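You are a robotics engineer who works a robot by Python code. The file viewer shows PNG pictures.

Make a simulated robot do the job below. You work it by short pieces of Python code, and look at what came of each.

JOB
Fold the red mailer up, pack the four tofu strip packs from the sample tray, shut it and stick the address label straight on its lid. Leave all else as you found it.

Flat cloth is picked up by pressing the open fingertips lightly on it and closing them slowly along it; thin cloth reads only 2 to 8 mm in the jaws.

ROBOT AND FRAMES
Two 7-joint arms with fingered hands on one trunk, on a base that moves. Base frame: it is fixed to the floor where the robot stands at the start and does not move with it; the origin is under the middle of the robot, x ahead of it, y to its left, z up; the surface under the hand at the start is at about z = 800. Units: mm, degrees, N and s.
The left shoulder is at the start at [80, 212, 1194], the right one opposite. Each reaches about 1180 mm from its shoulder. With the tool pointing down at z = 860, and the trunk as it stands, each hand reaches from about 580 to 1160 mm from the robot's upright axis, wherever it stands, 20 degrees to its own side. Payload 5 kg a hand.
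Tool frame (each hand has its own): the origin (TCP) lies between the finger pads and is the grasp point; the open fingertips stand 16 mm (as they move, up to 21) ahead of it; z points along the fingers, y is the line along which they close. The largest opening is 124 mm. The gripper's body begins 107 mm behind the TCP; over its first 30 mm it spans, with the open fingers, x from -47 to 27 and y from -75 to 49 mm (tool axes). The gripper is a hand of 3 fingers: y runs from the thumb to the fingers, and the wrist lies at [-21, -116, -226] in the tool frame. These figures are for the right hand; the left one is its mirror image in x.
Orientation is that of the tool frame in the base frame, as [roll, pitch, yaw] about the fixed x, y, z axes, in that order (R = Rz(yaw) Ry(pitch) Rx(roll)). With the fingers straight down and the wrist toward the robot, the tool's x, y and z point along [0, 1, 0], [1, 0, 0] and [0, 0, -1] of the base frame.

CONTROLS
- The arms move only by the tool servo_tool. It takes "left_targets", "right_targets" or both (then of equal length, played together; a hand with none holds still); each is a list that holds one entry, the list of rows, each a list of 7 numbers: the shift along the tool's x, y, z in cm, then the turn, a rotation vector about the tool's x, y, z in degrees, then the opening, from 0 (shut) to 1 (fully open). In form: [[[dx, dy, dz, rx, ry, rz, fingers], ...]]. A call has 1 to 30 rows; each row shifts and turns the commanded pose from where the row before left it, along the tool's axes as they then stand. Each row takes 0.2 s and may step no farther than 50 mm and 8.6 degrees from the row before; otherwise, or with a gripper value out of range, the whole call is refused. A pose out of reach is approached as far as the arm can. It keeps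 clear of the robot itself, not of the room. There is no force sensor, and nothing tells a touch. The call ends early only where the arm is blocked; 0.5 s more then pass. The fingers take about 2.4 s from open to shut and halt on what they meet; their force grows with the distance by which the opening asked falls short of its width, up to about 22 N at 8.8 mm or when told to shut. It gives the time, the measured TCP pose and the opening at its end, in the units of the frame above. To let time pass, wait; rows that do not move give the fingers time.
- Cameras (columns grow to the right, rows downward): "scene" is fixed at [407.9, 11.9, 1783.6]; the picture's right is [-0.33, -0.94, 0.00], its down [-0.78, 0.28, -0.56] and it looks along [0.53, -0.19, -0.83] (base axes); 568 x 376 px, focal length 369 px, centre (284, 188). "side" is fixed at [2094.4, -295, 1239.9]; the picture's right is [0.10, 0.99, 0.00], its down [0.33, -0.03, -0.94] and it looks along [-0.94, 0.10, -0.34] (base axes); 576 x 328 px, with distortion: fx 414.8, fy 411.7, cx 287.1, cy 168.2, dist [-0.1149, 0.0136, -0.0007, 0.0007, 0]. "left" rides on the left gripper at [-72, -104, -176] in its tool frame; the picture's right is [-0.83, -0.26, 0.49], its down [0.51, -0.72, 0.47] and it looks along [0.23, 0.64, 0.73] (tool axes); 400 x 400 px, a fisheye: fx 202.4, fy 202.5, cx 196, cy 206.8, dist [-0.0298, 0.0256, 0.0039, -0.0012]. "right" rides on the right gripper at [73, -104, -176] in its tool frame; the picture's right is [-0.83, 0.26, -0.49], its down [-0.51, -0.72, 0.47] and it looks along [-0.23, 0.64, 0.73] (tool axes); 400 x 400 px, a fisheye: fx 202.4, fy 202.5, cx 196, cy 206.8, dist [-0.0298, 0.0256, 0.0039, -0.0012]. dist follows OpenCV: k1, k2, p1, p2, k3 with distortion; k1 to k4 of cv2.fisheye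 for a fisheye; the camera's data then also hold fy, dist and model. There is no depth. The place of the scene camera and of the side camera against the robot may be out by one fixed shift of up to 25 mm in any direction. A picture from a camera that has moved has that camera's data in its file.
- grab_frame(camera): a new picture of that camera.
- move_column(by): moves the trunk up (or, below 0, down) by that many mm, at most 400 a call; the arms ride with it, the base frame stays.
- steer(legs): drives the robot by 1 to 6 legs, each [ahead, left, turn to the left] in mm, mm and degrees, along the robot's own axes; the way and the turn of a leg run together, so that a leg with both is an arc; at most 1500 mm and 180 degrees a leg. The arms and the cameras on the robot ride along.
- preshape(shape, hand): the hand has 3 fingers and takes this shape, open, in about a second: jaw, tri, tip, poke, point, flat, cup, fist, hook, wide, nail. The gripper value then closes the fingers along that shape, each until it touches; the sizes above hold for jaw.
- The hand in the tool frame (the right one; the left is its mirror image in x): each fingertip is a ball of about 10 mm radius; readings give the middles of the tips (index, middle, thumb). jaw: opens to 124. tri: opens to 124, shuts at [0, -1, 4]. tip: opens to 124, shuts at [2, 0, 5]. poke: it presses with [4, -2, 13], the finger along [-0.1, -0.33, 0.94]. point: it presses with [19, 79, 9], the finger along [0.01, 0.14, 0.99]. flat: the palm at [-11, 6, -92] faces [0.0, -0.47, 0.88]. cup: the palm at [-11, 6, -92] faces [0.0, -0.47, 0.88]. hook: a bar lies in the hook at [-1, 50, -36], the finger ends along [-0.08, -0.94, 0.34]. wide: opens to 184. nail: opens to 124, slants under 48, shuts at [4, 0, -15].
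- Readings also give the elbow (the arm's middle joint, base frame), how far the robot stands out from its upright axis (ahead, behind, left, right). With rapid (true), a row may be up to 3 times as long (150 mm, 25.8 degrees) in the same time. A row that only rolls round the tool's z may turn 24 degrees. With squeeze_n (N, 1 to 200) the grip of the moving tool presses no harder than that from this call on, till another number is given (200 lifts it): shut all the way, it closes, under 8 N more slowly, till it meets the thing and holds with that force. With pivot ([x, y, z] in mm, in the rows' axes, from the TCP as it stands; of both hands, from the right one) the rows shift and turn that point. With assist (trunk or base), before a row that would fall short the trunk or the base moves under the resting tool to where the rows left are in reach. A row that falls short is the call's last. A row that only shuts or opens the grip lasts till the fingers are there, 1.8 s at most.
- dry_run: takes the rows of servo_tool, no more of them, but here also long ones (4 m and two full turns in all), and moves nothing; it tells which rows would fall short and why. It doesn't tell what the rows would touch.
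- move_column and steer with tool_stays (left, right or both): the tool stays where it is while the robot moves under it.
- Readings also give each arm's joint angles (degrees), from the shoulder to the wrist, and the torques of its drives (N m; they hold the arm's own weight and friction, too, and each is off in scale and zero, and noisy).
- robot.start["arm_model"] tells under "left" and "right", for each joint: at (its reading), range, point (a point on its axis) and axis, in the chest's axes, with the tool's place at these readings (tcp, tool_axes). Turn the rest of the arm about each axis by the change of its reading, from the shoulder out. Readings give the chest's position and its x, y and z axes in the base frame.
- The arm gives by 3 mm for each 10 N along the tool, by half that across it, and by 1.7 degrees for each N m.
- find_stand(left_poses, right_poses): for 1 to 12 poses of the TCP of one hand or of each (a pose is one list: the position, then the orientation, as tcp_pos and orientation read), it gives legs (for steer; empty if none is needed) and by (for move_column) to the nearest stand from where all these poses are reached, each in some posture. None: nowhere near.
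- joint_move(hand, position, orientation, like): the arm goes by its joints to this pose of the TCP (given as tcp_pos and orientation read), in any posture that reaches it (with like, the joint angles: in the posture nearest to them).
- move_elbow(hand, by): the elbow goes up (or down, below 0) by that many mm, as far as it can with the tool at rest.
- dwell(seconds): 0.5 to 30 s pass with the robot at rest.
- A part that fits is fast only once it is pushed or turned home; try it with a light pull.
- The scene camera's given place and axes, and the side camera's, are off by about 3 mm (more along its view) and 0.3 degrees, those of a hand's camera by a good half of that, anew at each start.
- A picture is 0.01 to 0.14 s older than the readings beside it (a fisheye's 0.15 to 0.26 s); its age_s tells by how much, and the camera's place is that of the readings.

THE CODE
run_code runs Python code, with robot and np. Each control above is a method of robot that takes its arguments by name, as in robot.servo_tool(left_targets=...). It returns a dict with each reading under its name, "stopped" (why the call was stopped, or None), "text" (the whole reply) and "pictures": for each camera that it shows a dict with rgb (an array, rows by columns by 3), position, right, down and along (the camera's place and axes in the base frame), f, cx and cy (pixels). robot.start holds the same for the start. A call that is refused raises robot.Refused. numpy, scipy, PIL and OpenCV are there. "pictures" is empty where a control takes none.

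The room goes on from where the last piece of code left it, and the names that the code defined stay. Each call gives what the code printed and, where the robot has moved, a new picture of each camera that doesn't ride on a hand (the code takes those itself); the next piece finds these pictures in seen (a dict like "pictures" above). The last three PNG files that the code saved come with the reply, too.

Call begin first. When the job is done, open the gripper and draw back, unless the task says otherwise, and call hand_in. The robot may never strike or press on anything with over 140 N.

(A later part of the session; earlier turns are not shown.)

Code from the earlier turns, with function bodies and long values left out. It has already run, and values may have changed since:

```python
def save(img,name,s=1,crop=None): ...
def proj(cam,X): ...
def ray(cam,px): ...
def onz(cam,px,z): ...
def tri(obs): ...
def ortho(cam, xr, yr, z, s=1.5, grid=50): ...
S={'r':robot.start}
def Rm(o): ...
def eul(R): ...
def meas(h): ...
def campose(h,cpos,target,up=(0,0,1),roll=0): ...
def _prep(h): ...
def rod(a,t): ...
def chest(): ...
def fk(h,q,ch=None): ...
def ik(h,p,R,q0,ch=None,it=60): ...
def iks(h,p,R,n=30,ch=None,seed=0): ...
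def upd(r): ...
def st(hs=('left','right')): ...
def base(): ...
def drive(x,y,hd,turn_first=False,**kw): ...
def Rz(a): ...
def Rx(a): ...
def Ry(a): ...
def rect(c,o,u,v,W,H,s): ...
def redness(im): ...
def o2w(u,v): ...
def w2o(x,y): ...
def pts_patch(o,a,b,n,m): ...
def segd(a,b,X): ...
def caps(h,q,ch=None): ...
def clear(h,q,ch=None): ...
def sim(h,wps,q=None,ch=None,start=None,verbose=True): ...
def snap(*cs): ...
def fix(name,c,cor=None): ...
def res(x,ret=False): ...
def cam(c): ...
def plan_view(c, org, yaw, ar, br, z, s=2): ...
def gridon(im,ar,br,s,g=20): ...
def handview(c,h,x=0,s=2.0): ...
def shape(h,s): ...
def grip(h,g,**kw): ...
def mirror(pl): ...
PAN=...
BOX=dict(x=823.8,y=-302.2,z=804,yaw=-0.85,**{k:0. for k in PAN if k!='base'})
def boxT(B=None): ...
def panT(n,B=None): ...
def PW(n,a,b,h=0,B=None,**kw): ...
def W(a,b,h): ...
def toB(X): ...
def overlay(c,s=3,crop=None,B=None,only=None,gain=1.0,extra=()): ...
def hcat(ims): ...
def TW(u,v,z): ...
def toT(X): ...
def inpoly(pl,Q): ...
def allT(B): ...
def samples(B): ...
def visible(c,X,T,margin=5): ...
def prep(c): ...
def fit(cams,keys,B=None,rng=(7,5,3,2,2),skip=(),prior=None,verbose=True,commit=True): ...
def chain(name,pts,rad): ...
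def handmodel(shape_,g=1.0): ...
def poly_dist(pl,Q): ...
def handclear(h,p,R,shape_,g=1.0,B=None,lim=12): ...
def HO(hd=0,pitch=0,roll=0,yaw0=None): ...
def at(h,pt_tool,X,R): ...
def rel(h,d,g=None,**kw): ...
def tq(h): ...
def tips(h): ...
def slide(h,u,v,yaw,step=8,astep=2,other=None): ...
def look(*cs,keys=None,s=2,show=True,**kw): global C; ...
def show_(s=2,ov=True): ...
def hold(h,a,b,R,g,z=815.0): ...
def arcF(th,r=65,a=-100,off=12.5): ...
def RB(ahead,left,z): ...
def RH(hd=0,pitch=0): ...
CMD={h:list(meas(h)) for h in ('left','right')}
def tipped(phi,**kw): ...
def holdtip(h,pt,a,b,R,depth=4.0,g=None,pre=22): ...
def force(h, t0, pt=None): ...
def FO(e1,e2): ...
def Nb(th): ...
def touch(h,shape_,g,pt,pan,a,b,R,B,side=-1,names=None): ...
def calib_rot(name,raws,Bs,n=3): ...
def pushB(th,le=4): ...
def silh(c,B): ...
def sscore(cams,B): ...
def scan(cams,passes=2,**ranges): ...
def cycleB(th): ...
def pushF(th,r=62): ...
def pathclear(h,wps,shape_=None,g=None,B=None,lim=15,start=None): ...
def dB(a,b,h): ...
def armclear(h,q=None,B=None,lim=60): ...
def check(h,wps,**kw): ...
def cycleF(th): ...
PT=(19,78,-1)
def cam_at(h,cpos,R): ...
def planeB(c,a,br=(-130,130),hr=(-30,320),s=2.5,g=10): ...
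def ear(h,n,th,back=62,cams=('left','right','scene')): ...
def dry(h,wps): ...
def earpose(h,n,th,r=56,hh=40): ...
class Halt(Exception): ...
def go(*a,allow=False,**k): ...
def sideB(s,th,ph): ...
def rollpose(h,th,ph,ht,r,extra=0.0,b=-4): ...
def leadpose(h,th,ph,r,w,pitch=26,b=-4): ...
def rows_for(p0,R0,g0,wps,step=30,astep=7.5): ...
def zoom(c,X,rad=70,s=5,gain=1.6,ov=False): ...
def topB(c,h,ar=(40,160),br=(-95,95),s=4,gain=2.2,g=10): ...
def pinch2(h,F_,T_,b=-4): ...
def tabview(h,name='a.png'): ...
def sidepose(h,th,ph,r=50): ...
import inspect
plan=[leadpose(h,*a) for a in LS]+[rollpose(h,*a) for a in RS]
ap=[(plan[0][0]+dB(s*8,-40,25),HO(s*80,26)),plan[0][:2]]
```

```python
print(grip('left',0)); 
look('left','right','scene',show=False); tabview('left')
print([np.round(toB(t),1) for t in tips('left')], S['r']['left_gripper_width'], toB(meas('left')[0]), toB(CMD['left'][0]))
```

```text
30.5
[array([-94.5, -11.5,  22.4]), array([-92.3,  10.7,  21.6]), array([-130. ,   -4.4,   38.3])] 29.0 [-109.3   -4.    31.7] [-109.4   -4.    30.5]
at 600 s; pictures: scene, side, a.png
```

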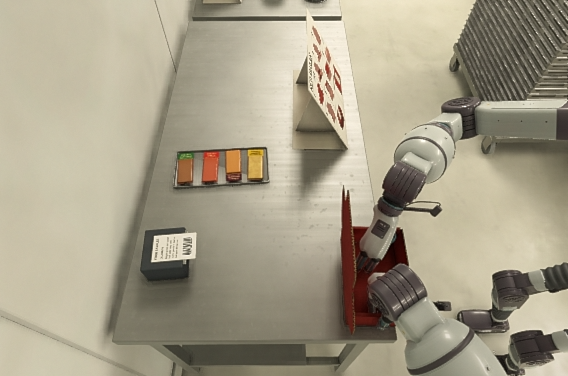

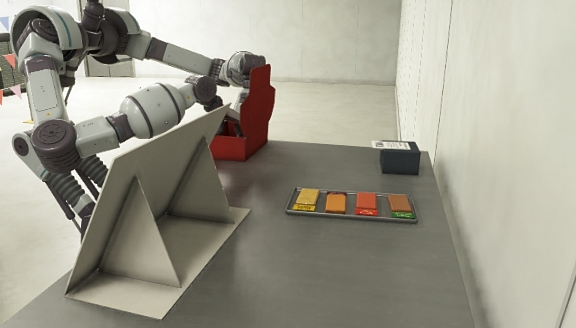

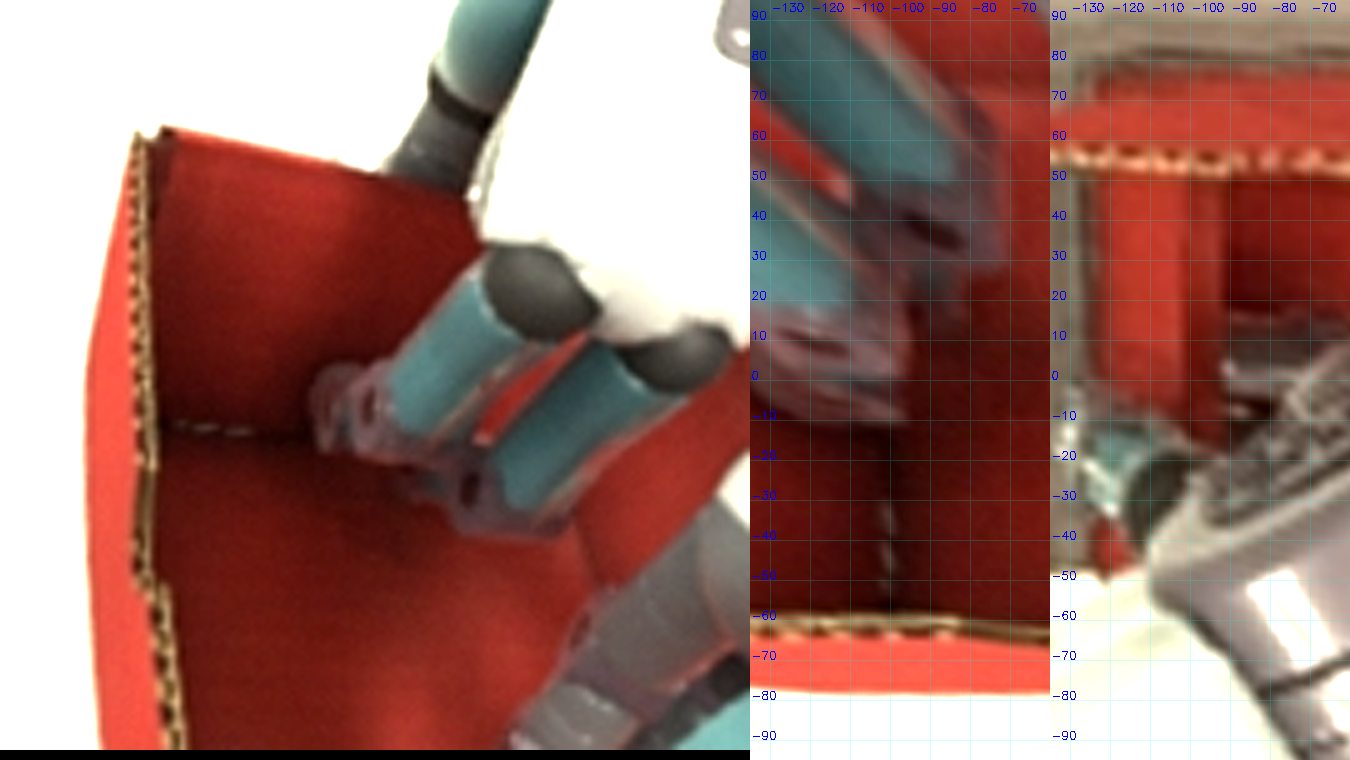

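```python
print(grip('left',28/124)); rel('left',dB(-2.5,0,-1)); print(grip('left',0))
look('left','right','scene',show=False); tabview('left')
print([np.round(toB(t),1) for t in tips('left')], S['r']['left_gripper_width'], toB(meas('left')[0]), toB(CMD['left'][0]))
```

```text
28.9
26.2
[array([-98.8, -11.7,  19.9]), array([-96.9,  10. ,  19. ]), array([-131.6,   -5.3,   34.9])] 26.1 [-112.4   -4.3   28.4] [-111.9   -4.    29.5]
at 603 s; pictures: scene, side, a.png
```

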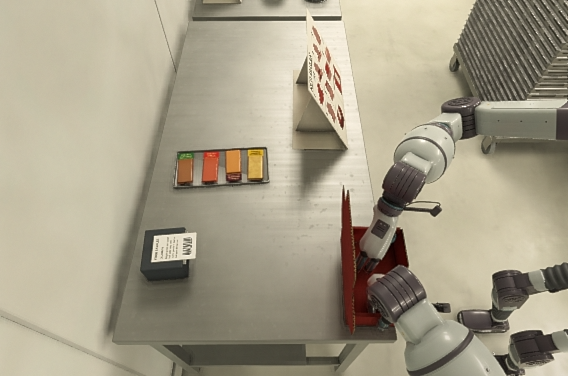

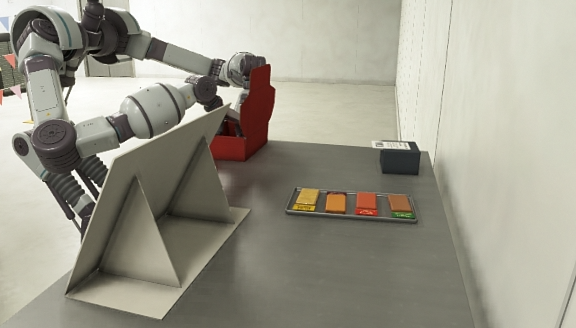

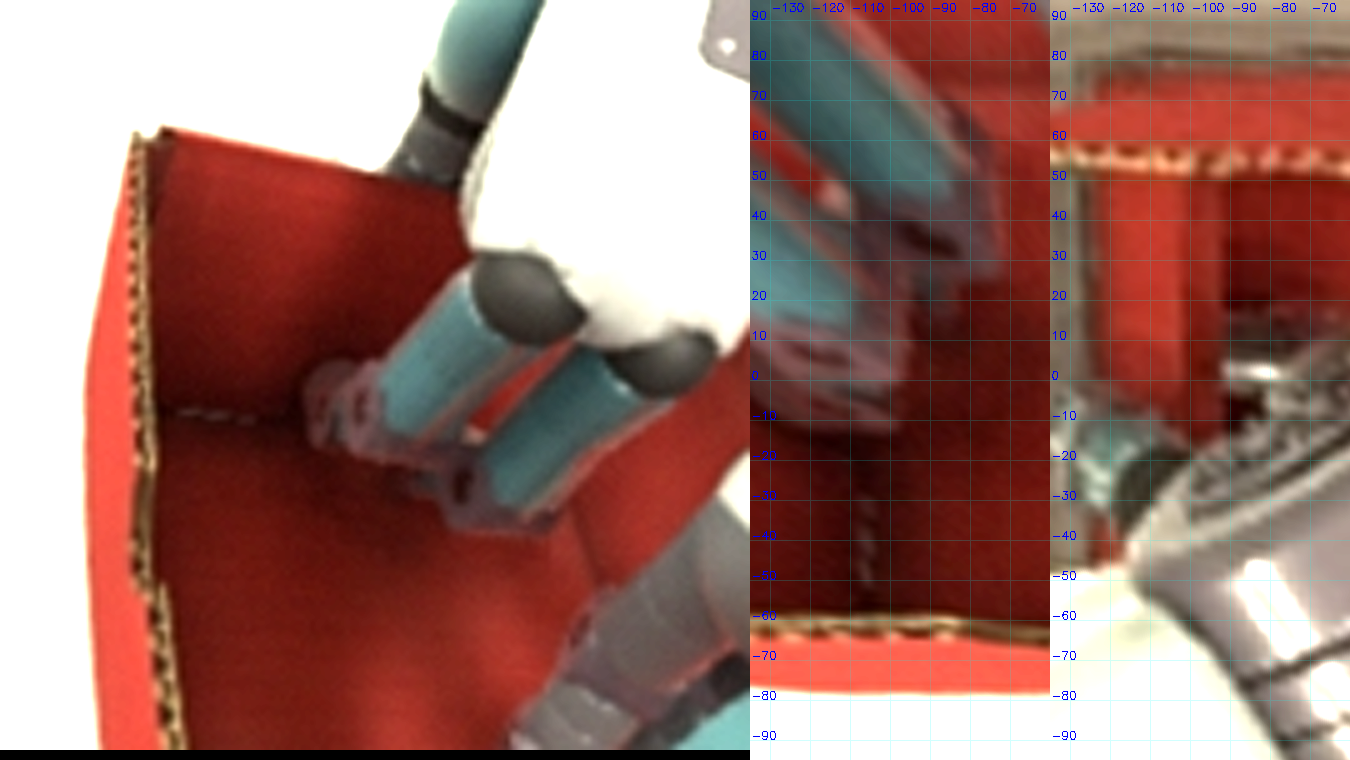

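```python
print(grip('left',27/124)); rel('left',dB(-2.5,0,0)); print(grip('left',0))
look('left','right','scene',show=False); tabview('left')
print([np.round(toB(t),1) for t in tips('left')], S['r']['left_gripper_width'], toB(meas('left')[0]), toB(CMD['left'][0]))
```

```text
27.7
22.1
[array([-105.3,  -10.8,   20.8]), array([-104.4,   11.8,   21.7]), array([-131.9,   -3.7,   34.4])] 20.4 [-116.2   -3.2   28.6] [-114.4   -4.    29.5]
at 606 s; pictures: scene, side, a.png
```

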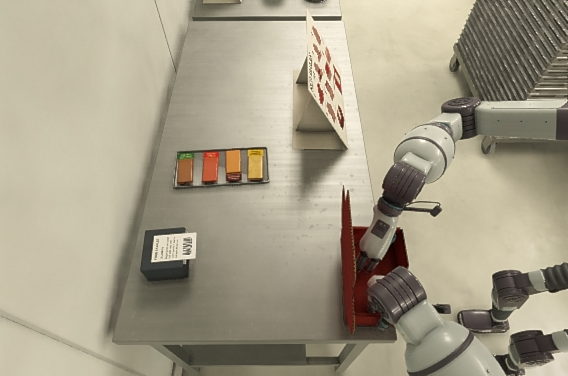

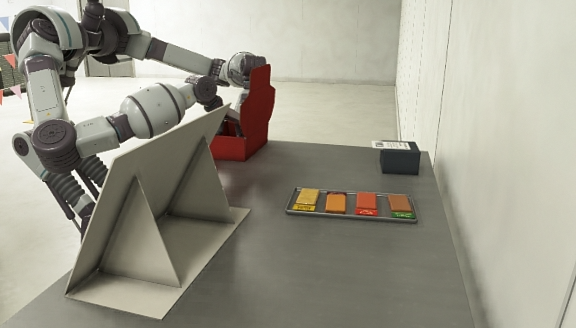

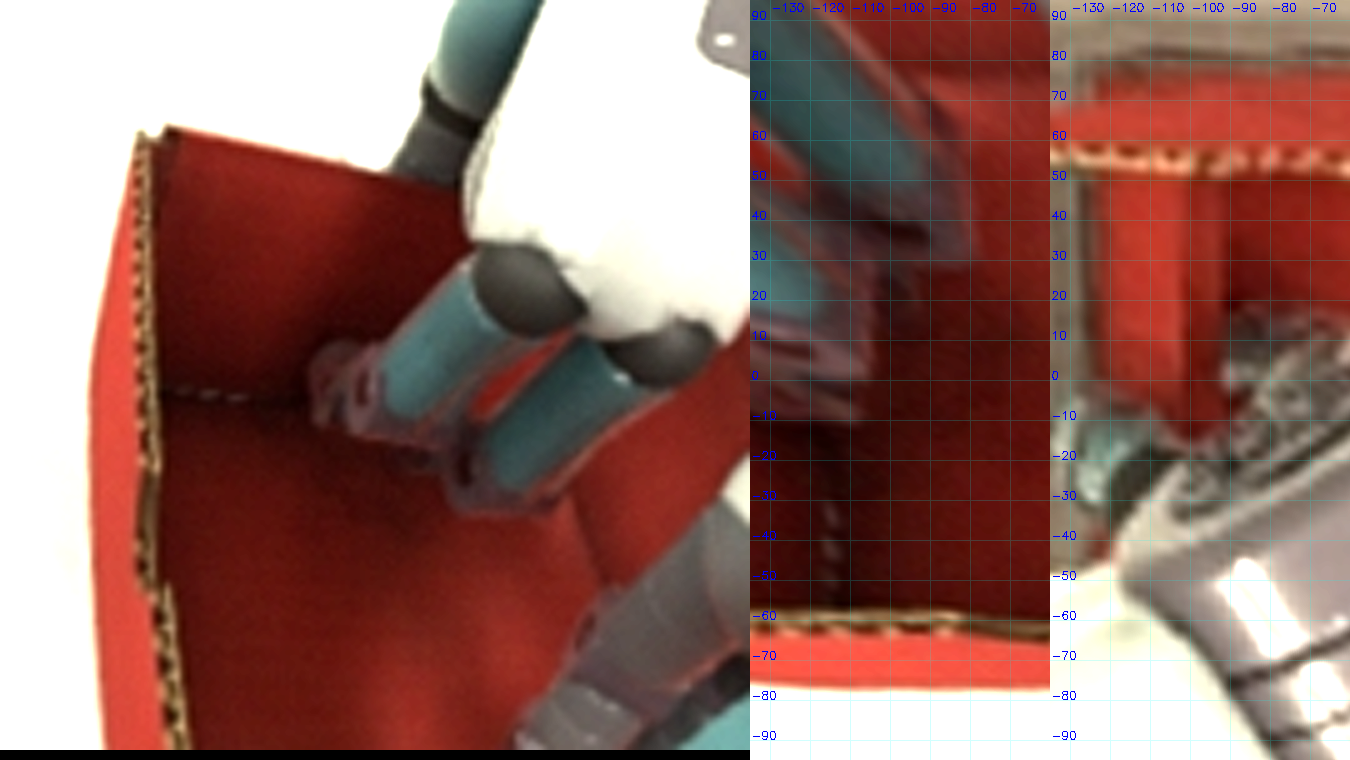

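```python
print(grip('left',45/124))
look('left','right','scene',show=False); tabview('left','a.png')
go(left=[(W(-115,-4,40),HO(-90,0)),(W(-118,-10,125),HO(-90,0))],step=8,astep=4)
BOX.update(sL=90,pL=90,iL=90,eFL=90,eBL=90)
look('left','right','scene',show=False); tabview('left','b.png')
```

```text
44.9
left at [ 531.4 -305.5  926.4] err [ 0.   0.  -2.1] ang 0.2 w 45.4 q [ 89.  43. -52. 103.  95. -81. -41.]
at 612 s; pictures: scene, side, a.png, b.png
```

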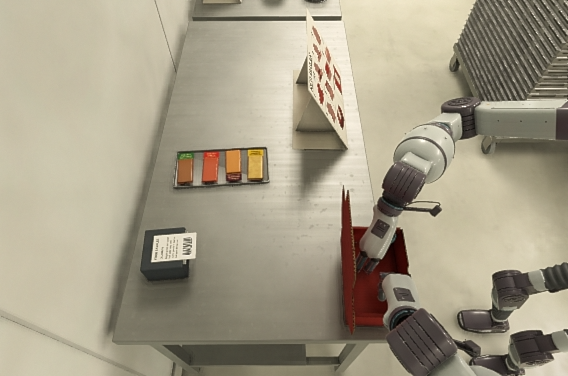

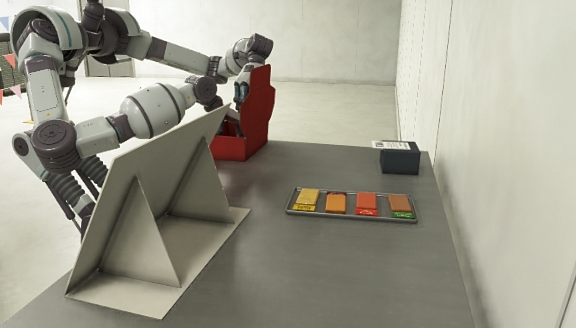

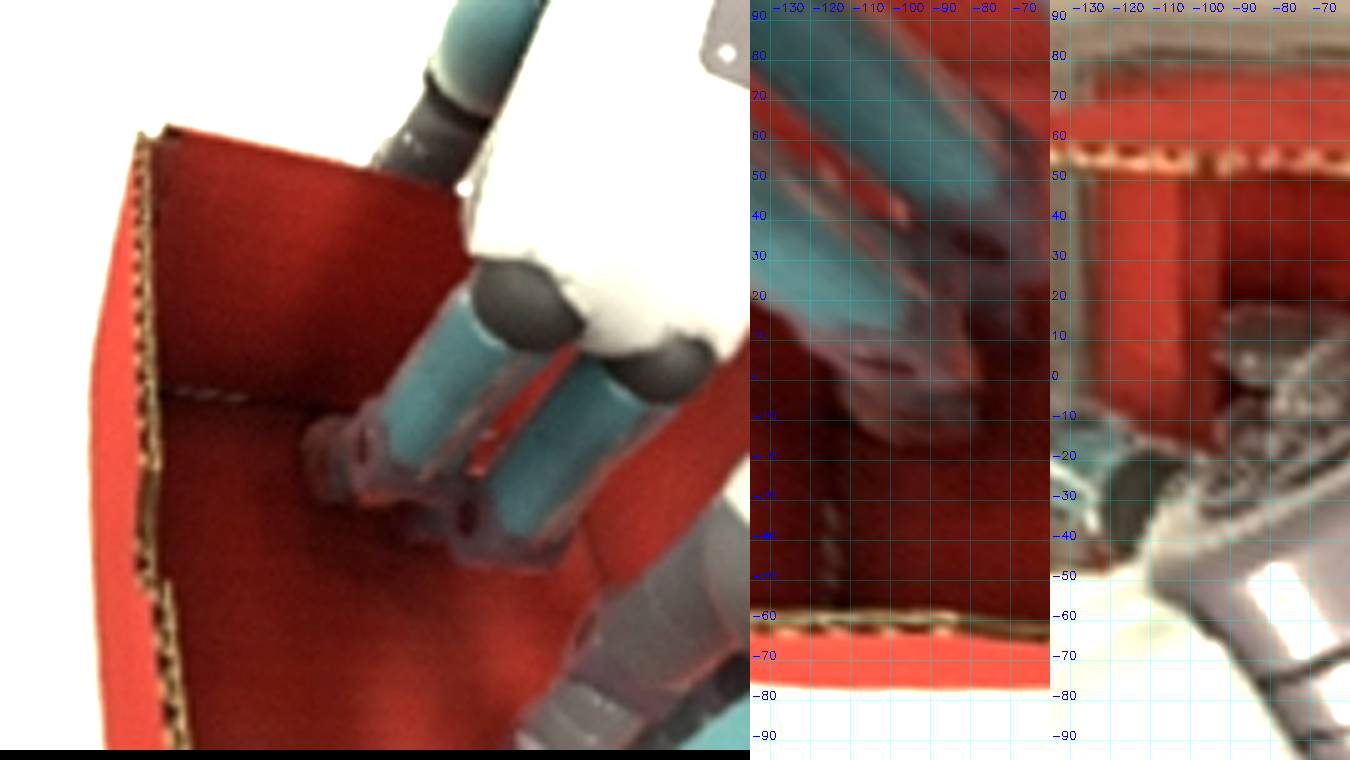

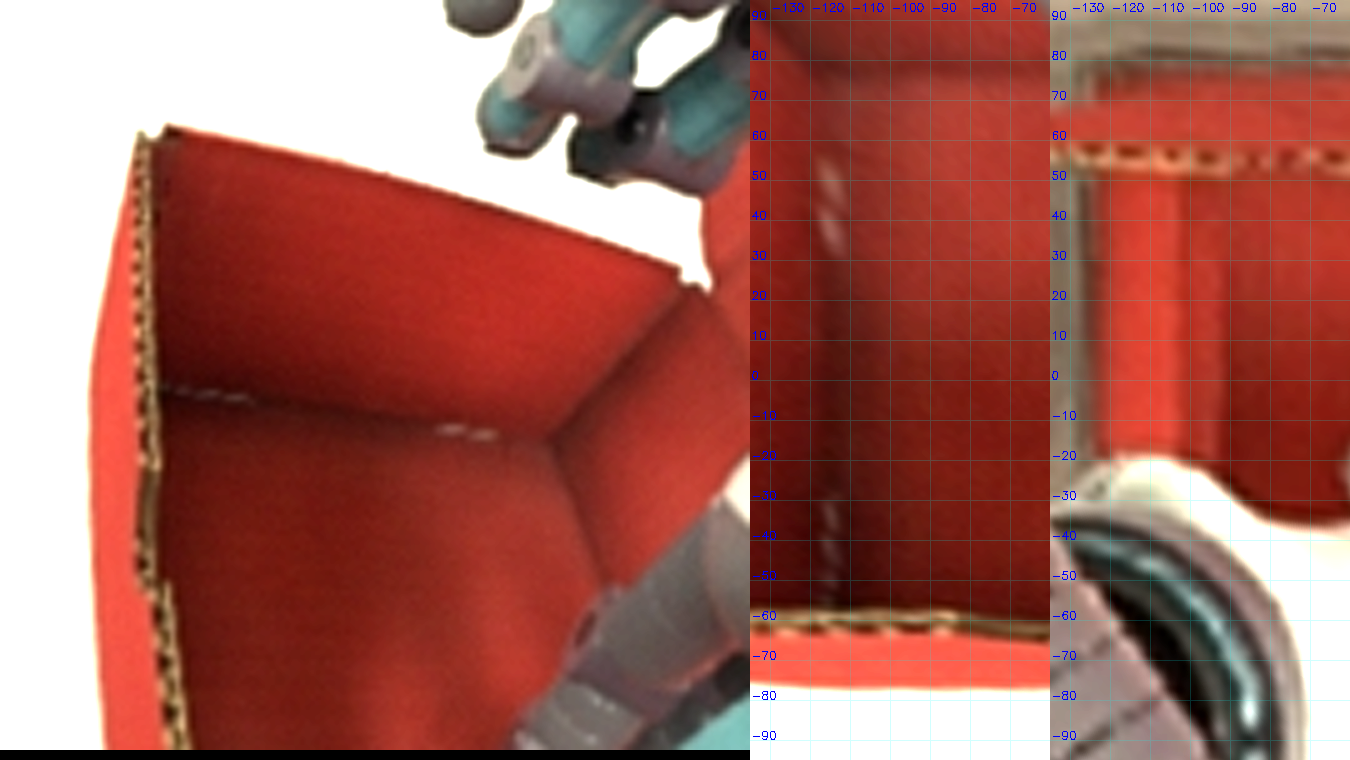

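```python
import types
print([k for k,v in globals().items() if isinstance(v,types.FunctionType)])
for k,v in PAN.items():
    if k in('lid','tuck','dL','dR','B','F','eBL'): print(k,v[0],v[1],np.round(np.array(v[2]),0).tolist())
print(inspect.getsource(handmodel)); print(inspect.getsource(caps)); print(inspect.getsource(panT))
print(S['r']['text'])
```

```text
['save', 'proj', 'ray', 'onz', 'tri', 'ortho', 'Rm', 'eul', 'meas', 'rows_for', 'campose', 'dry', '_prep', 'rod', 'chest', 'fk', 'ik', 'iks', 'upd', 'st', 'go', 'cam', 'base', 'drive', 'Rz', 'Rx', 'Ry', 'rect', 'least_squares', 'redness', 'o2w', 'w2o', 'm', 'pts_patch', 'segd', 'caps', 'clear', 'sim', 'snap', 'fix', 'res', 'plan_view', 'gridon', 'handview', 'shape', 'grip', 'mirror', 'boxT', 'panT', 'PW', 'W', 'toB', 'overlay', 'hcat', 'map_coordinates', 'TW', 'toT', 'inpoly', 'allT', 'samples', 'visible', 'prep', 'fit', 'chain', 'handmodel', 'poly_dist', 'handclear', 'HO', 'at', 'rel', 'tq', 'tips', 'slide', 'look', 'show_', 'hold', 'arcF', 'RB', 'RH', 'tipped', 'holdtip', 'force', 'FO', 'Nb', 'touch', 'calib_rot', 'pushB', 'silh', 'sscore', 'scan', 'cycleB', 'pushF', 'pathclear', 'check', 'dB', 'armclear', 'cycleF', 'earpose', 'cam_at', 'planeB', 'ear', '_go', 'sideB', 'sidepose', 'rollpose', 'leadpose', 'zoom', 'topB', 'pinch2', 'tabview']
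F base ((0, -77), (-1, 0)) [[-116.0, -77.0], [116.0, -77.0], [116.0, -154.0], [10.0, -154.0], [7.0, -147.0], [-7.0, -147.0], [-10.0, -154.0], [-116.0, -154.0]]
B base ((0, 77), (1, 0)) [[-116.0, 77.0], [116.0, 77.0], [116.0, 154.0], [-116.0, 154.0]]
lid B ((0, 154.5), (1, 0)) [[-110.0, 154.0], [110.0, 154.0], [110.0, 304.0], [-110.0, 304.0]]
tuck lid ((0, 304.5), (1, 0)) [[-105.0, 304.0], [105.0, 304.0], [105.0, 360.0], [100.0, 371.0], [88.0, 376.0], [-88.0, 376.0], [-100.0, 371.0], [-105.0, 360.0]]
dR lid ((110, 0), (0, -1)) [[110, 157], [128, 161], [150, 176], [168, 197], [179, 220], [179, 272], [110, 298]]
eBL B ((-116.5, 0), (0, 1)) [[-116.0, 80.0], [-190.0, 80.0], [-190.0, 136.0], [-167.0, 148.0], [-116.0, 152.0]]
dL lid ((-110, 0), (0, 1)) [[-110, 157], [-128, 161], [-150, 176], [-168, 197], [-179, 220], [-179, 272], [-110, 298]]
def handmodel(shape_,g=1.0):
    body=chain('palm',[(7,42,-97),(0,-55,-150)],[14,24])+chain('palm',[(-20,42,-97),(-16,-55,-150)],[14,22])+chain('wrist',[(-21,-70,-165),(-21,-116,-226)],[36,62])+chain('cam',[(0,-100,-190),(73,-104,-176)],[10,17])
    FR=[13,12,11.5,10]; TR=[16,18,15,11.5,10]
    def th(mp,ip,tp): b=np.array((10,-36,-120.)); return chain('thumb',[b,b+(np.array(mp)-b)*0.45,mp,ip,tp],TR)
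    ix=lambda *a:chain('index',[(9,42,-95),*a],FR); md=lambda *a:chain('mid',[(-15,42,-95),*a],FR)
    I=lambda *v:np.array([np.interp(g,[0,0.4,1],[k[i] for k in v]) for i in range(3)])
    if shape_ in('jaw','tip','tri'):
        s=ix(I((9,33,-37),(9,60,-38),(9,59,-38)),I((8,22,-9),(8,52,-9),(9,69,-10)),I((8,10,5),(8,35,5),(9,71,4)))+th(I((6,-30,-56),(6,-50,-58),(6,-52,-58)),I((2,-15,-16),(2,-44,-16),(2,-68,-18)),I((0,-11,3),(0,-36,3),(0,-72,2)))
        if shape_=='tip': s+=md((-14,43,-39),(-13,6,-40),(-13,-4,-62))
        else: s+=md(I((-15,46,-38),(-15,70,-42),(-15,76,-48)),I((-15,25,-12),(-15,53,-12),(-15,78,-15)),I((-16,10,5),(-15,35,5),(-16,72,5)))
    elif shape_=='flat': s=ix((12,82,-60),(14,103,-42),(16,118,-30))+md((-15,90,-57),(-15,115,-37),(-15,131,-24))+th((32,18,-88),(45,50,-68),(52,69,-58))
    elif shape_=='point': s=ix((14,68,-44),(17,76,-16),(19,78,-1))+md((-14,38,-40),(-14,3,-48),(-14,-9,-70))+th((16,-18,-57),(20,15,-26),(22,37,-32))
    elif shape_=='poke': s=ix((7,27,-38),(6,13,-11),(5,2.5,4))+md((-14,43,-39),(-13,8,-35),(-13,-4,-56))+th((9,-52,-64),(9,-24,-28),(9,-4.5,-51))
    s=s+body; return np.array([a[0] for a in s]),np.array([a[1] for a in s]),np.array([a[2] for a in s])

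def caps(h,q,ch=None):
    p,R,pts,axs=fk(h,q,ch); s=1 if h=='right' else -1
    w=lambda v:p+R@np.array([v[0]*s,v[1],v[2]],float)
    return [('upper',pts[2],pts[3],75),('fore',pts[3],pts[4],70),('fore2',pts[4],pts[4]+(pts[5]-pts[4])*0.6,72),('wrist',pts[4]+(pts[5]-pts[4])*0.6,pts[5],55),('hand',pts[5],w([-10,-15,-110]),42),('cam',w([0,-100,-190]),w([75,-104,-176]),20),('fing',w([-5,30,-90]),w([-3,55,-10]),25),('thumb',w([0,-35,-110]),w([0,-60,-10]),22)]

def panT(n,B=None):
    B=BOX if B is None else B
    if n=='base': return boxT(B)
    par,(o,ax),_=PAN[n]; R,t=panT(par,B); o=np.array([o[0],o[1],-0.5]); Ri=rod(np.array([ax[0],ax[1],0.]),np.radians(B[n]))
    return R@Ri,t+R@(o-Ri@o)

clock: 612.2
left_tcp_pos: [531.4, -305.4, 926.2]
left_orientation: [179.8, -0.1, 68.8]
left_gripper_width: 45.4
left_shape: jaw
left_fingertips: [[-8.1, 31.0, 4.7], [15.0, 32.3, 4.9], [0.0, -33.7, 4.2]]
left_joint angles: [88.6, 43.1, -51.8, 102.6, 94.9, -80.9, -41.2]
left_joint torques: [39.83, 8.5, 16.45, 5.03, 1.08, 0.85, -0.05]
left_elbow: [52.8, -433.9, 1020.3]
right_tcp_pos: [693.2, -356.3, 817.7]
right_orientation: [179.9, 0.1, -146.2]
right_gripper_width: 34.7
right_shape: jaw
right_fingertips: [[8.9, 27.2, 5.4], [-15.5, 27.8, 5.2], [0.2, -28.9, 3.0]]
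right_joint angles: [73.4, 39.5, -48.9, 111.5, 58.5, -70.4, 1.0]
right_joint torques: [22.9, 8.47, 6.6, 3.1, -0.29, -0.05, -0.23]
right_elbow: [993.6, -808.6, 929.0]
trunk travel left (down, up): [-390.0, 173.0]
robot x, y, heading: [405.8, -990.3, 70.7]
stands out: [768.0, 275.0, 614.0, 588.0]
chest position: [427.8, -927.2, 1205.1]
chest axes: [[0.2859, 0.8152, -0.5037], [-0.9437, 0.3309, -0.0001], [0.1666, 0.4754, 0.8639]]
at 612 s; pictures: none, as the robot has not moved
```

```python
go(left=(W(-250,-20,150),HO(-90,20)),step=20)
shape('left','point')
def flappose(h,ph,lam=None,d=53,r=64,hd=90,pitch=42):
    s=1 if h=='right' else -1; n='dR' if s>0 else 'dL'
    lam=np.interp(ph,[0,20,45,70,90,100],[0,10,11,6,0,-1]) if lam is None else lam
    B=dict(BOX,**{n:ph,'lid':LID0+lam}); R=HO(s*hd,pitch)
    return touch(h,'point',1,PT,n,s*(110+d),154+r,R,B,names=['indexT']),R,1.0,B
LID0=0.5
h='left'; s=-1
ph=[-10,0,10,20,32,45,58,70,80,90,97]
pl=[flappose(h,x,hd=85) for x in ph]
for x,a in zip(ph,pl): print(x,np.round(toB(a[0]+a[1]@(np.array(PT)*[s,1,1])),1),handclear(h,a[0],a[1],'point',1,a[3],lim=15))
R0=pl[0][1]
ap=[(at(h,PT,W(s*215,0,145),R0),R0),(at(h,PT,W(s*210,108,142),R0),R0),pl[0][:2]]
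check(h,ap); print(dry(h,ap+[a[:2] for a in pl])); sim(h,ap+[a[:2] for a in pl]);
```

```text
left at [ 404.4 -265.6  955.3] err [-0.3  1.5  1.8] ang 0.3 w 45.4 q [ 77.  55. -38.  97. 119. -78. -62.]
-10 [-160.1  106.3  139.1] {'dL': (-3.8, 'index')}
0 [-163.    97.3  139.6] {'dL': (-1.0, 'index')}
10 [-164.3   82.4  140.4] {'dL': (0.0, 'indexT')}
20 [-163.9   67.4  139.1] {'dL': (0.0, 'indexT')}
32 [-161.3   55.9  137.5] {'dL': (0.0, 'indexT')}
45 [-156.    44.4  135.8] {'dL': (0.0, 'indexT')}
58 [-148.3   37.6  136.5] {'dL': (0.0, 'indexT')}
70 [-139.4   33.   137.9] {'dL': (-0.0, 'indexT')}
80 [-131.    31.9  140.4] {'dL': (0.0, 'indexT')}
90 [-122.    32.4  143.1] {'dL': (0.0, 'indexT')}
97 [-115.5   32.1  143.8] {'dL': (0.0, 'indexT')}
left box: {'dL': (7.8, 'index', 2)} | arm: {} | room: {} ik 0.000 | every row is in reach
every row is in reach
sim left err 0.001 margin 30 {'card': (577, 'fing'), 'wall': (499, 'wrist'), 'disp': (447, 'hand'), 'table': (149, 'hand')} q_end [ 69.  44. -35.  85. 128. -69. -76.]
at 616 s; pictures: scene, side
```

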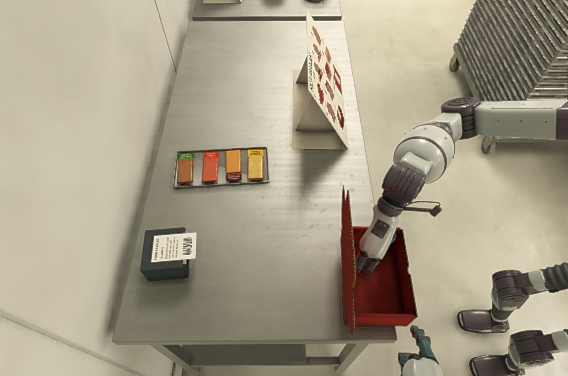

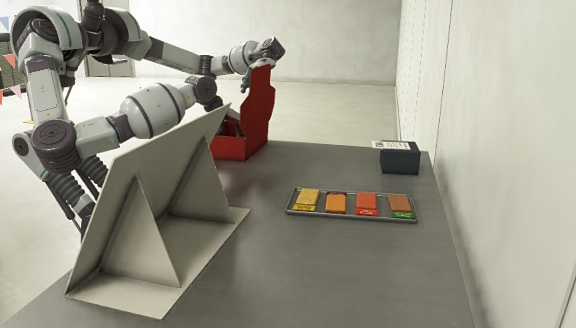

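```python
go(left=ap,step=15)
look('left','right','scene','side',keys=['x','y','yaw','F','B','lid'],show=False); LID0=BOX['lid']
pl=[flappose(h,x,hd=85) for x in ph]
go(left=[a[:3] for a in pl[1:6]],step=6); BOX.update(dL=45,lid=11)
look('left','right','scene','side',show=False); scan(list(C.values()),2,lid=(-4,30,2),dL=(10,70,3)); fit(list(C.values()),['lid','dL']); show_()
```

```text
left at [ 483.6 -149.9  888.4] err [-0.9 -2.3 -1.3] ang 0.3 w 0.0 q [ 77.  38. -35.  66. 128. -79. -81.]
fit x=646.6(0.2) y=-339.1(0.2) yaw=-20.8(0.1) F=88.4(0.2) B=85.9(0.3) lid=0.4(0.4) n 1925 med 0.76 | T [159.2  43.6 803.5]
left at [ 465.7 -205.4  885.8] err [-1.3  1.9 -0.8] ang 0.6 w 0.0 q [ 70.  44. -33.  80. 129. -73. -78.]
scan {'lid': 18.0, 'dL': 43.0}
fit lid=16.6(0.2) dL=50.6(0.9) n 1095 med 1.00 | T [159.2  43.6 803.5]
at 624 s; pictures: scene, side, a.png, b.png
```

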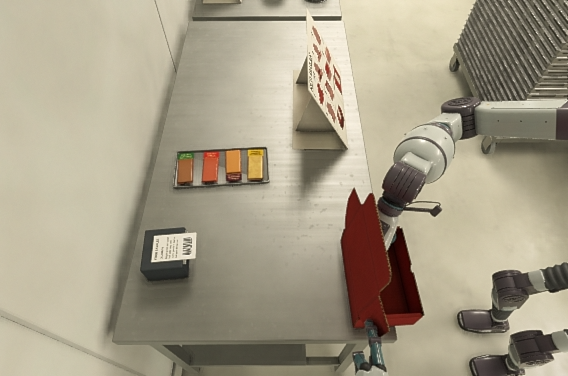

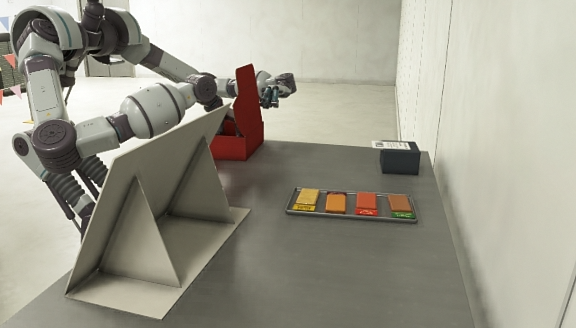

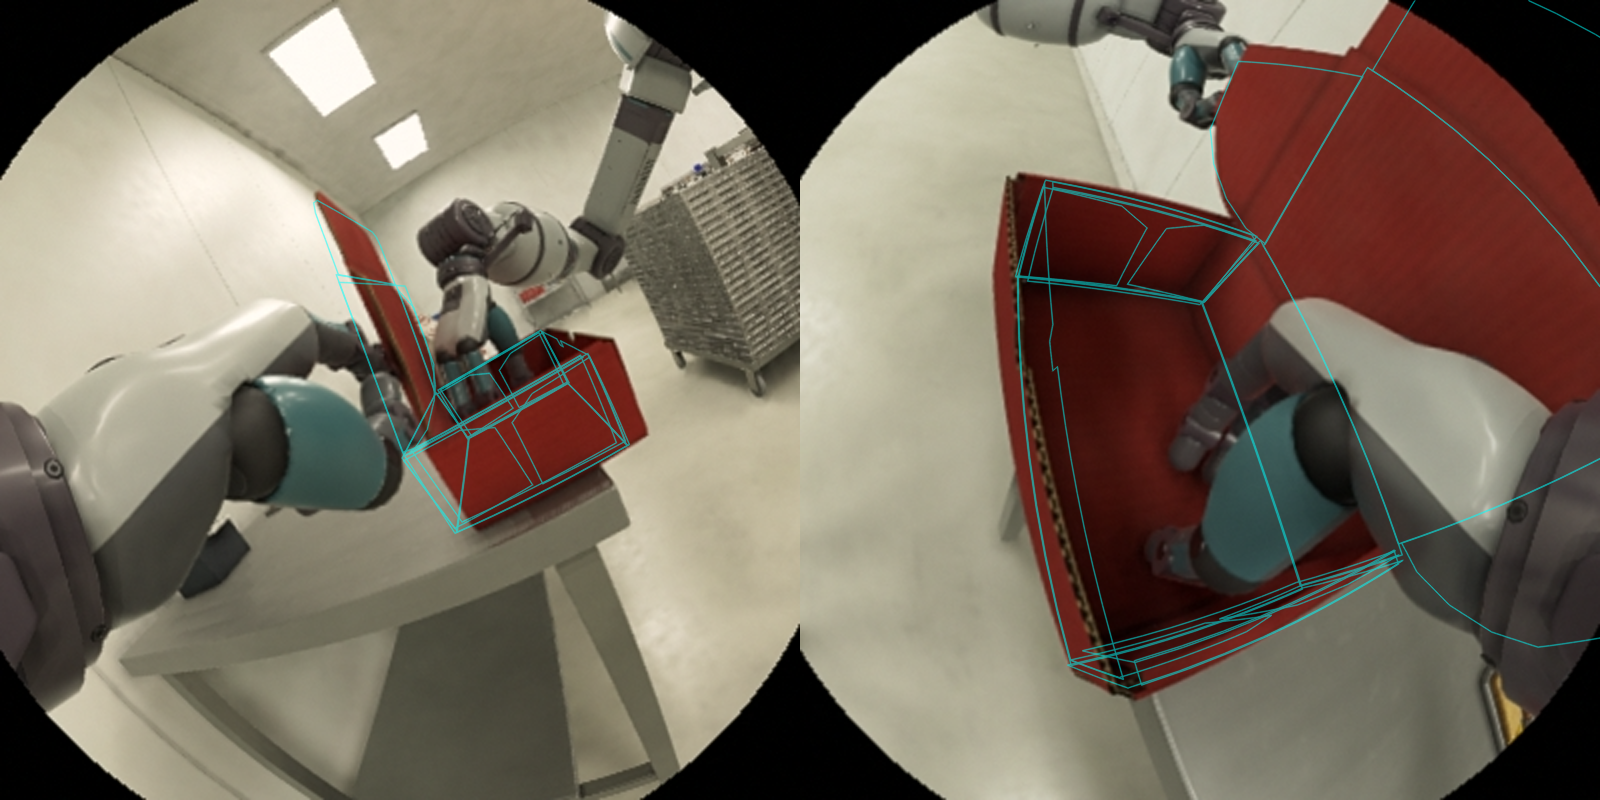

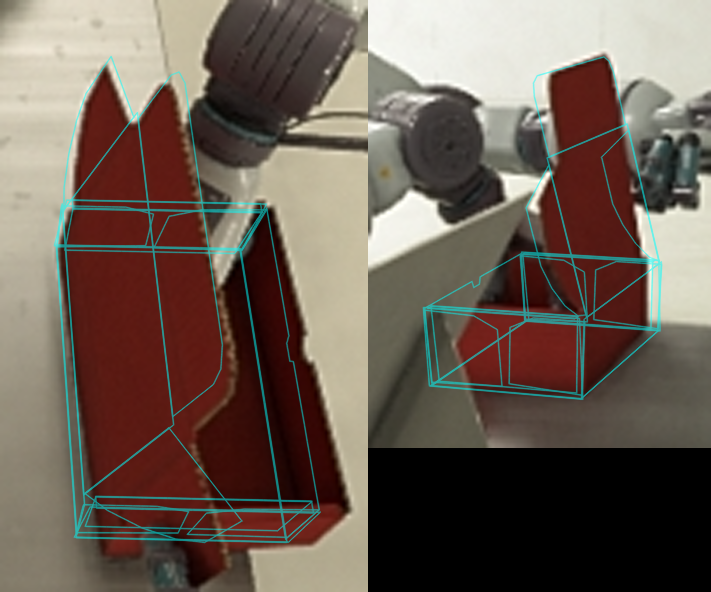

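```python
B0_=dict(BOX); best=[]
piv=W(45,10,0)
for dy in np.arange(0,14,1.0):
    t=piv+Rz(dy)@(np.array([B0_['x'],B0_['y'],B0_['z']])-piv)
    for lam in (6,10,14):
        for d_ in (10,20,30,40):
            B=dict(B0_,x=t[0],y=t[1],yaw=B0_['yaw']+dy,lid=lam,dL=d_); best.append((sscore(list(C.values()),B),dy,lam,d_,B))
best.sort(key=lambda a:-a[0]); print([b[:4] for b in best[:3]]); BOX.update(best[0][4])
fit(list(C.values()),['x','y','yaw','lid','dL','B']); fit(list(C.values()),['x','y','yaw','lid','dL','B','rx','ry','z'],commit=False); show_()
print(tq('right'), [np.round(toB(t),1) for t in tips('right')])
```

```text
[(np.float64(2.9504196550494326), np.float64(7.0), 14, 30), (np.float64(2.931105666300878), np.float64(7.0), 14, 20), (np.float64(2.9254454548772664), np.float64(6.0), 14, 30)]
fit x=641.0(0.2) y=-346.7(0.1) yaw=-16.3(0.1) lid=7.6(0.6) dL=29.1(0.6) B=90.8(0.4) n 1664 med 0.69 | T [156.5  34.5 803.5]
fit x=640.9(0.2) y=-346.8(0.2) yaw=-16.3(0.1) lid=7.4(0.6) dL=28.1(1.1) B=91.0(0.4) rx=-0.0(0.2) ry=0.2(0.1) z=804.3(0.2) n 1709 med 0.68 | T [156.4  34.5 804.3]
[23.4  8.7  7.5  2.3 -1.   0.1 -0.3] [array([25.6, 14. , 10.3]), array([40.8, 33.1, 10.5]), array([ 73.1, -16.3,  11.6])]
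at 624 s; pictures: a.png, b.png
```

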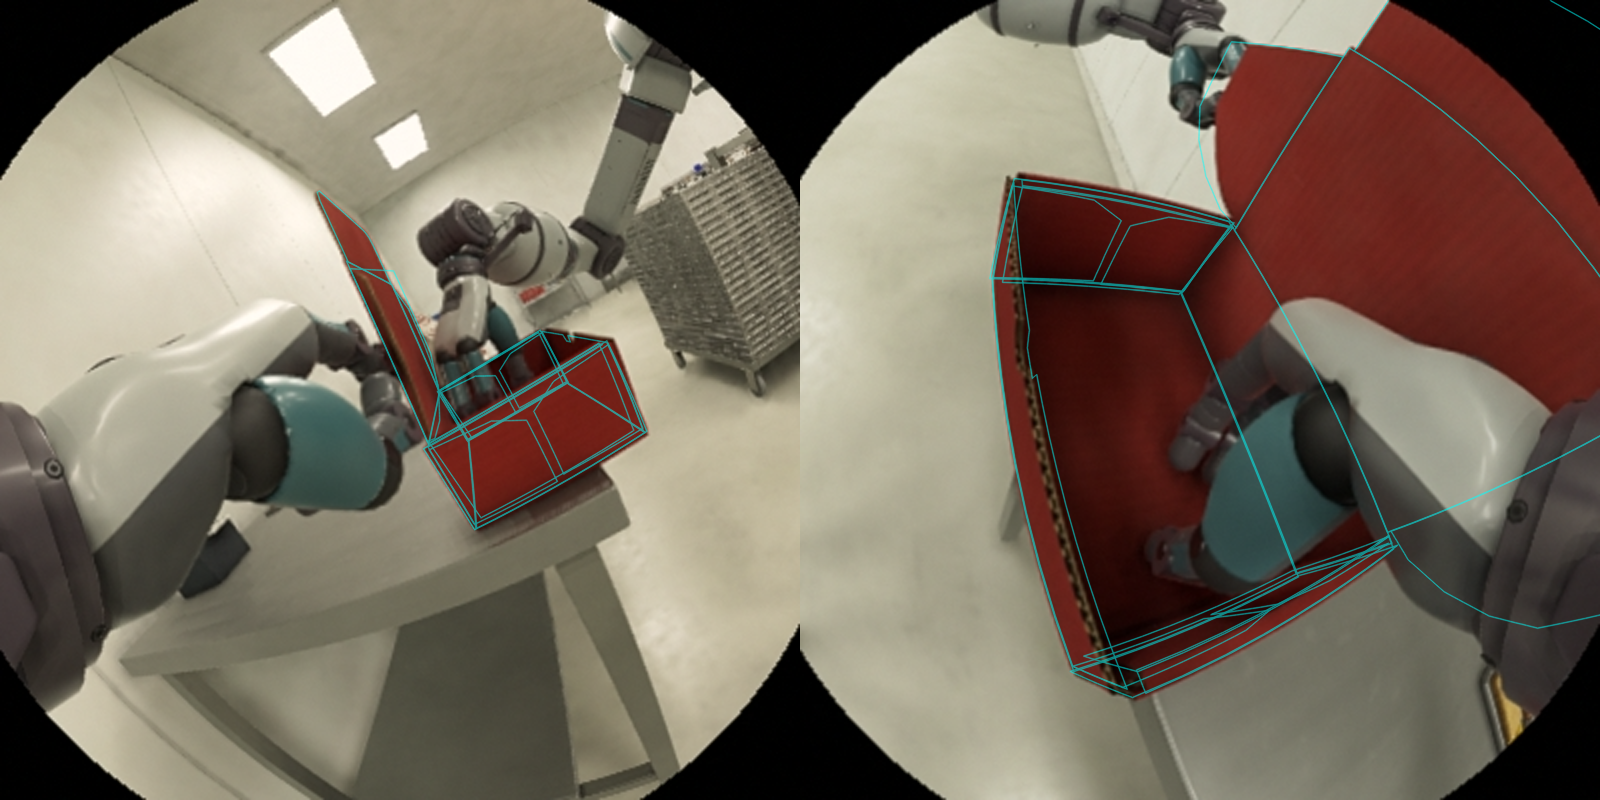

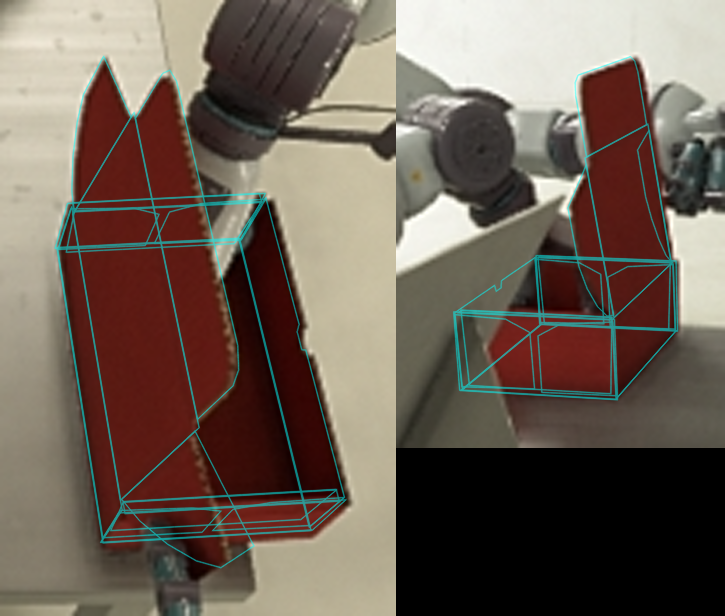

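```python
BOX.update(dL=20); fit([C['right'],C['scene'],C['left']],['dL'])
t0=tq('right'); rel('right',(0,0,-3.5)); print('more force',force('right',t0),[np.round(toB(t),1) for t in tips('right')])
print('finger',np.round(toB(tips('left')[0]),1))
pl=[flappose('left',x,lam=l,hd=85,d=d_) for x,l,d_ in [(32,7,53),(42,7,53),(52,6,53)]]
for a in pl: print(np.round(toB(a[0]+a[1]@(np.array(PT)*[s,1,1])),1))
go(left=[a[:3] for a in pl],step=5); BOX.update(dL=48,lid=8)
look('left','right','scene','side',keys=['x','y','yaw','B','lid'],show=False); scan(list(C.values()),1,dL=(10,70,2)); fit(list(C.values()),['x','y','yaw','lid','dL']); show_()
```

```text
fit dL=17.4(0.5) n 1368 med 0.75 | T [156.5  34.5 803.5]
more force [-0.5  1.7 -6.4] [array([25.6, 14.1, 10.3]), array([40.8, 33.2, 10.5]), array([ 73. , -16.2,  11.6])]
finger [-149.1   68.9  135.4]
[-161.3   49.1  137.3]
[-157.4   40.6  136. ]
[-152.1   33.8  135.7]
left at [ 449.8 -239.9  887.9] err [-2.3  1.8  1.7] ang 0.6 w 119.0 q [ 62.  49. -30.  90. 130. -65. -76.]
fit x=635.6(0.2) y=-358.4(0.2) yaw=-9.5(0.1) B=77.5(0.3) lid=25.7(0.4) n 1406 med 0.60 | T [155.3  21.7 803.5]
scan {'dL': 32.0}
fit x=635.5(0.2) y=-358.4(0.1) yaw=-9.5(0.1) lid=25.7(0.1) dL=32.9(0.7) n 1446 med 0.67 | T [155.2  21.7 803.5]
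at 627 s; pictures: scene, side, a.png, b.png
```

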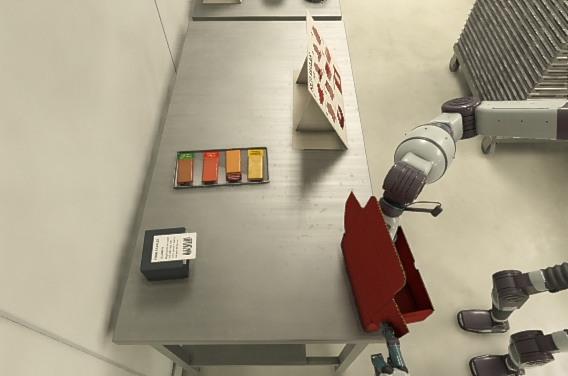

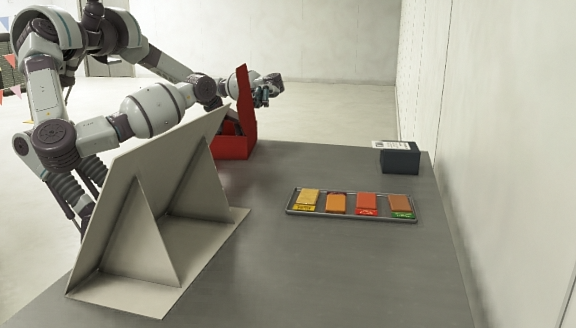

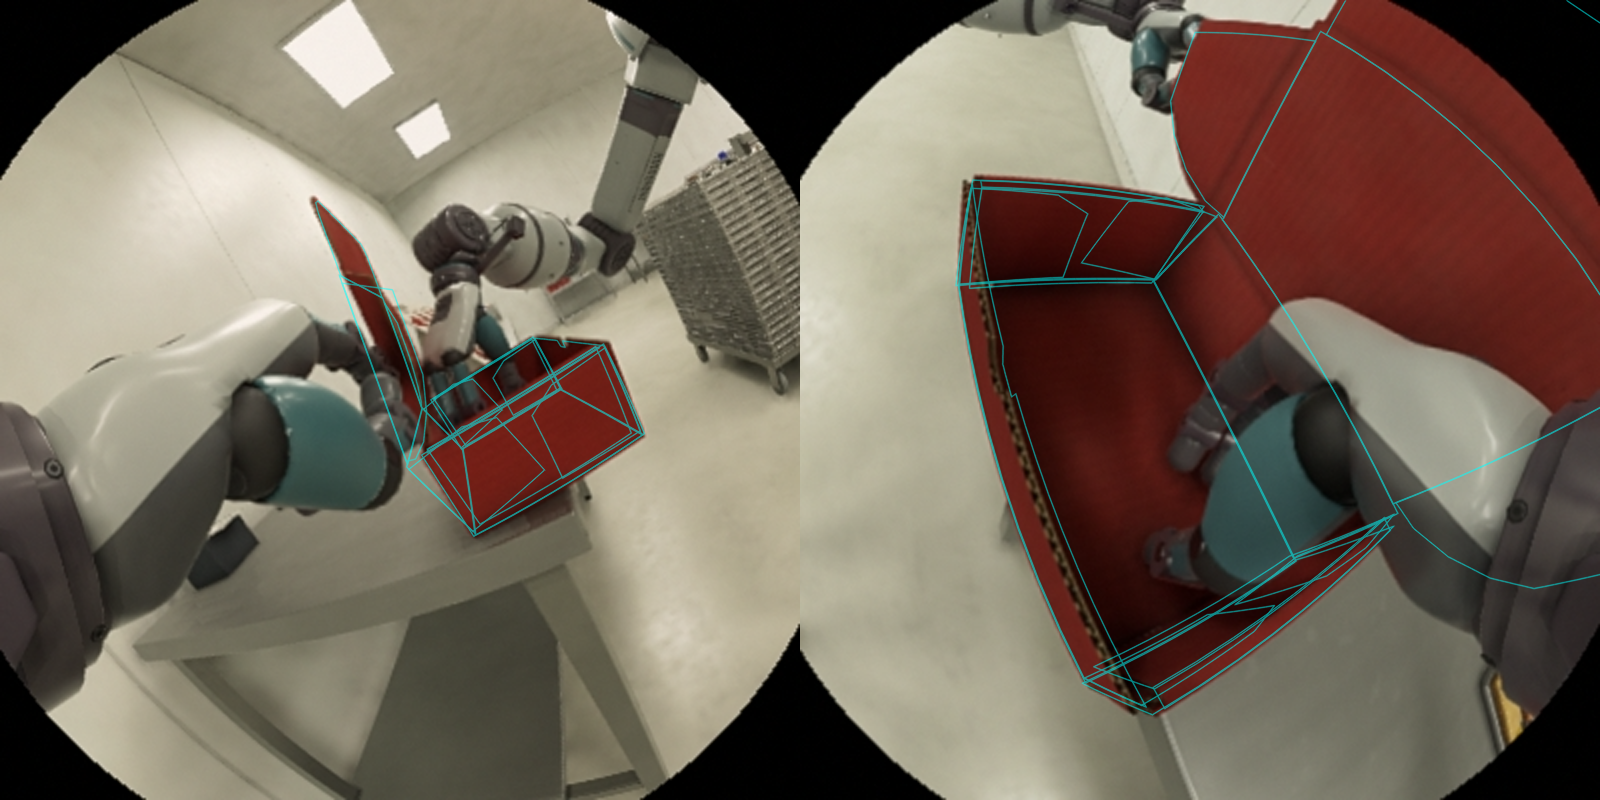

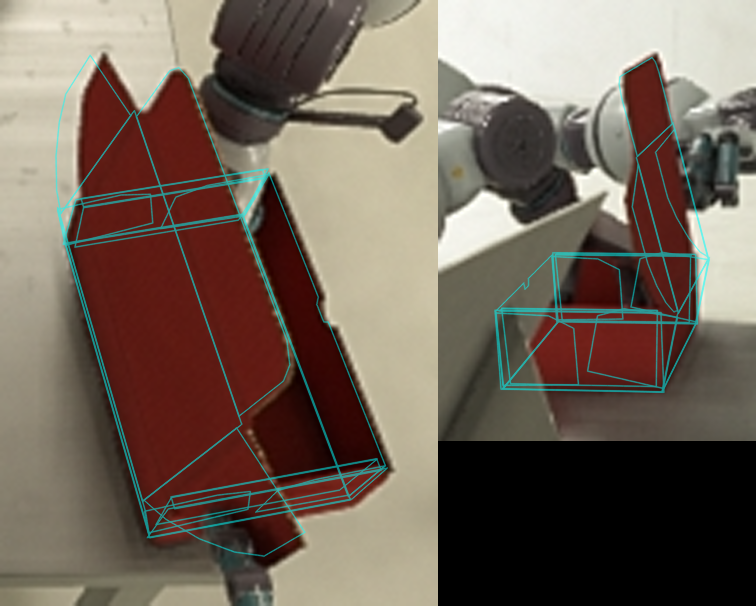

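```python
BOX.update(B=90.5,lid=10,dL=22); fit(list(C.values()),['x','y','yaw','lid','dL'])
p,R=CMD['left']
go(left=[(p+dB(-8,22,0),R),(p+dB(-22,42,0),R),(p+dB(-65,42,0),R)],step=7)
rel('right',(0,0,5)); BOX.update(B=87,lid=2,dL=3)
look('left','right','scene','side',show=False); scan(list(C.values()),2,lid=(-6,16,2),dL=(-4,30,2)); fit(list(C.values()),['x','y','yaw','lid','dL','B','F']); show_()
```

```text
fit x=635.4(0.2) y=-358.6(0.1) yaw=-9.2(0.1) lid=7.7(0.1) dL=17.6(0.6) n 1776 med 0.60 | T [155.1  21.4 803.5]
left at [ 396.4 -188.9  885.3] err [ 1.7  0.9 -0.9] ang 1.1 w 0.1 q [ 66.  48. -29.  79. 131. -74. -80.]
scan {'lid': 6.0, 'dL': 6.0}
fit x=635.7(0.2) y=-358.3(0.2) yaw=-9.0(0.1) lid=2.6(0.7) dL=4.0(0.6) B=89.1(0.5) F=89.0(0.3) n 1648 med 0.74 | T [155.4  21.8 803.5]
at 633 s; pictures: scene, side, a.png, b.png
```

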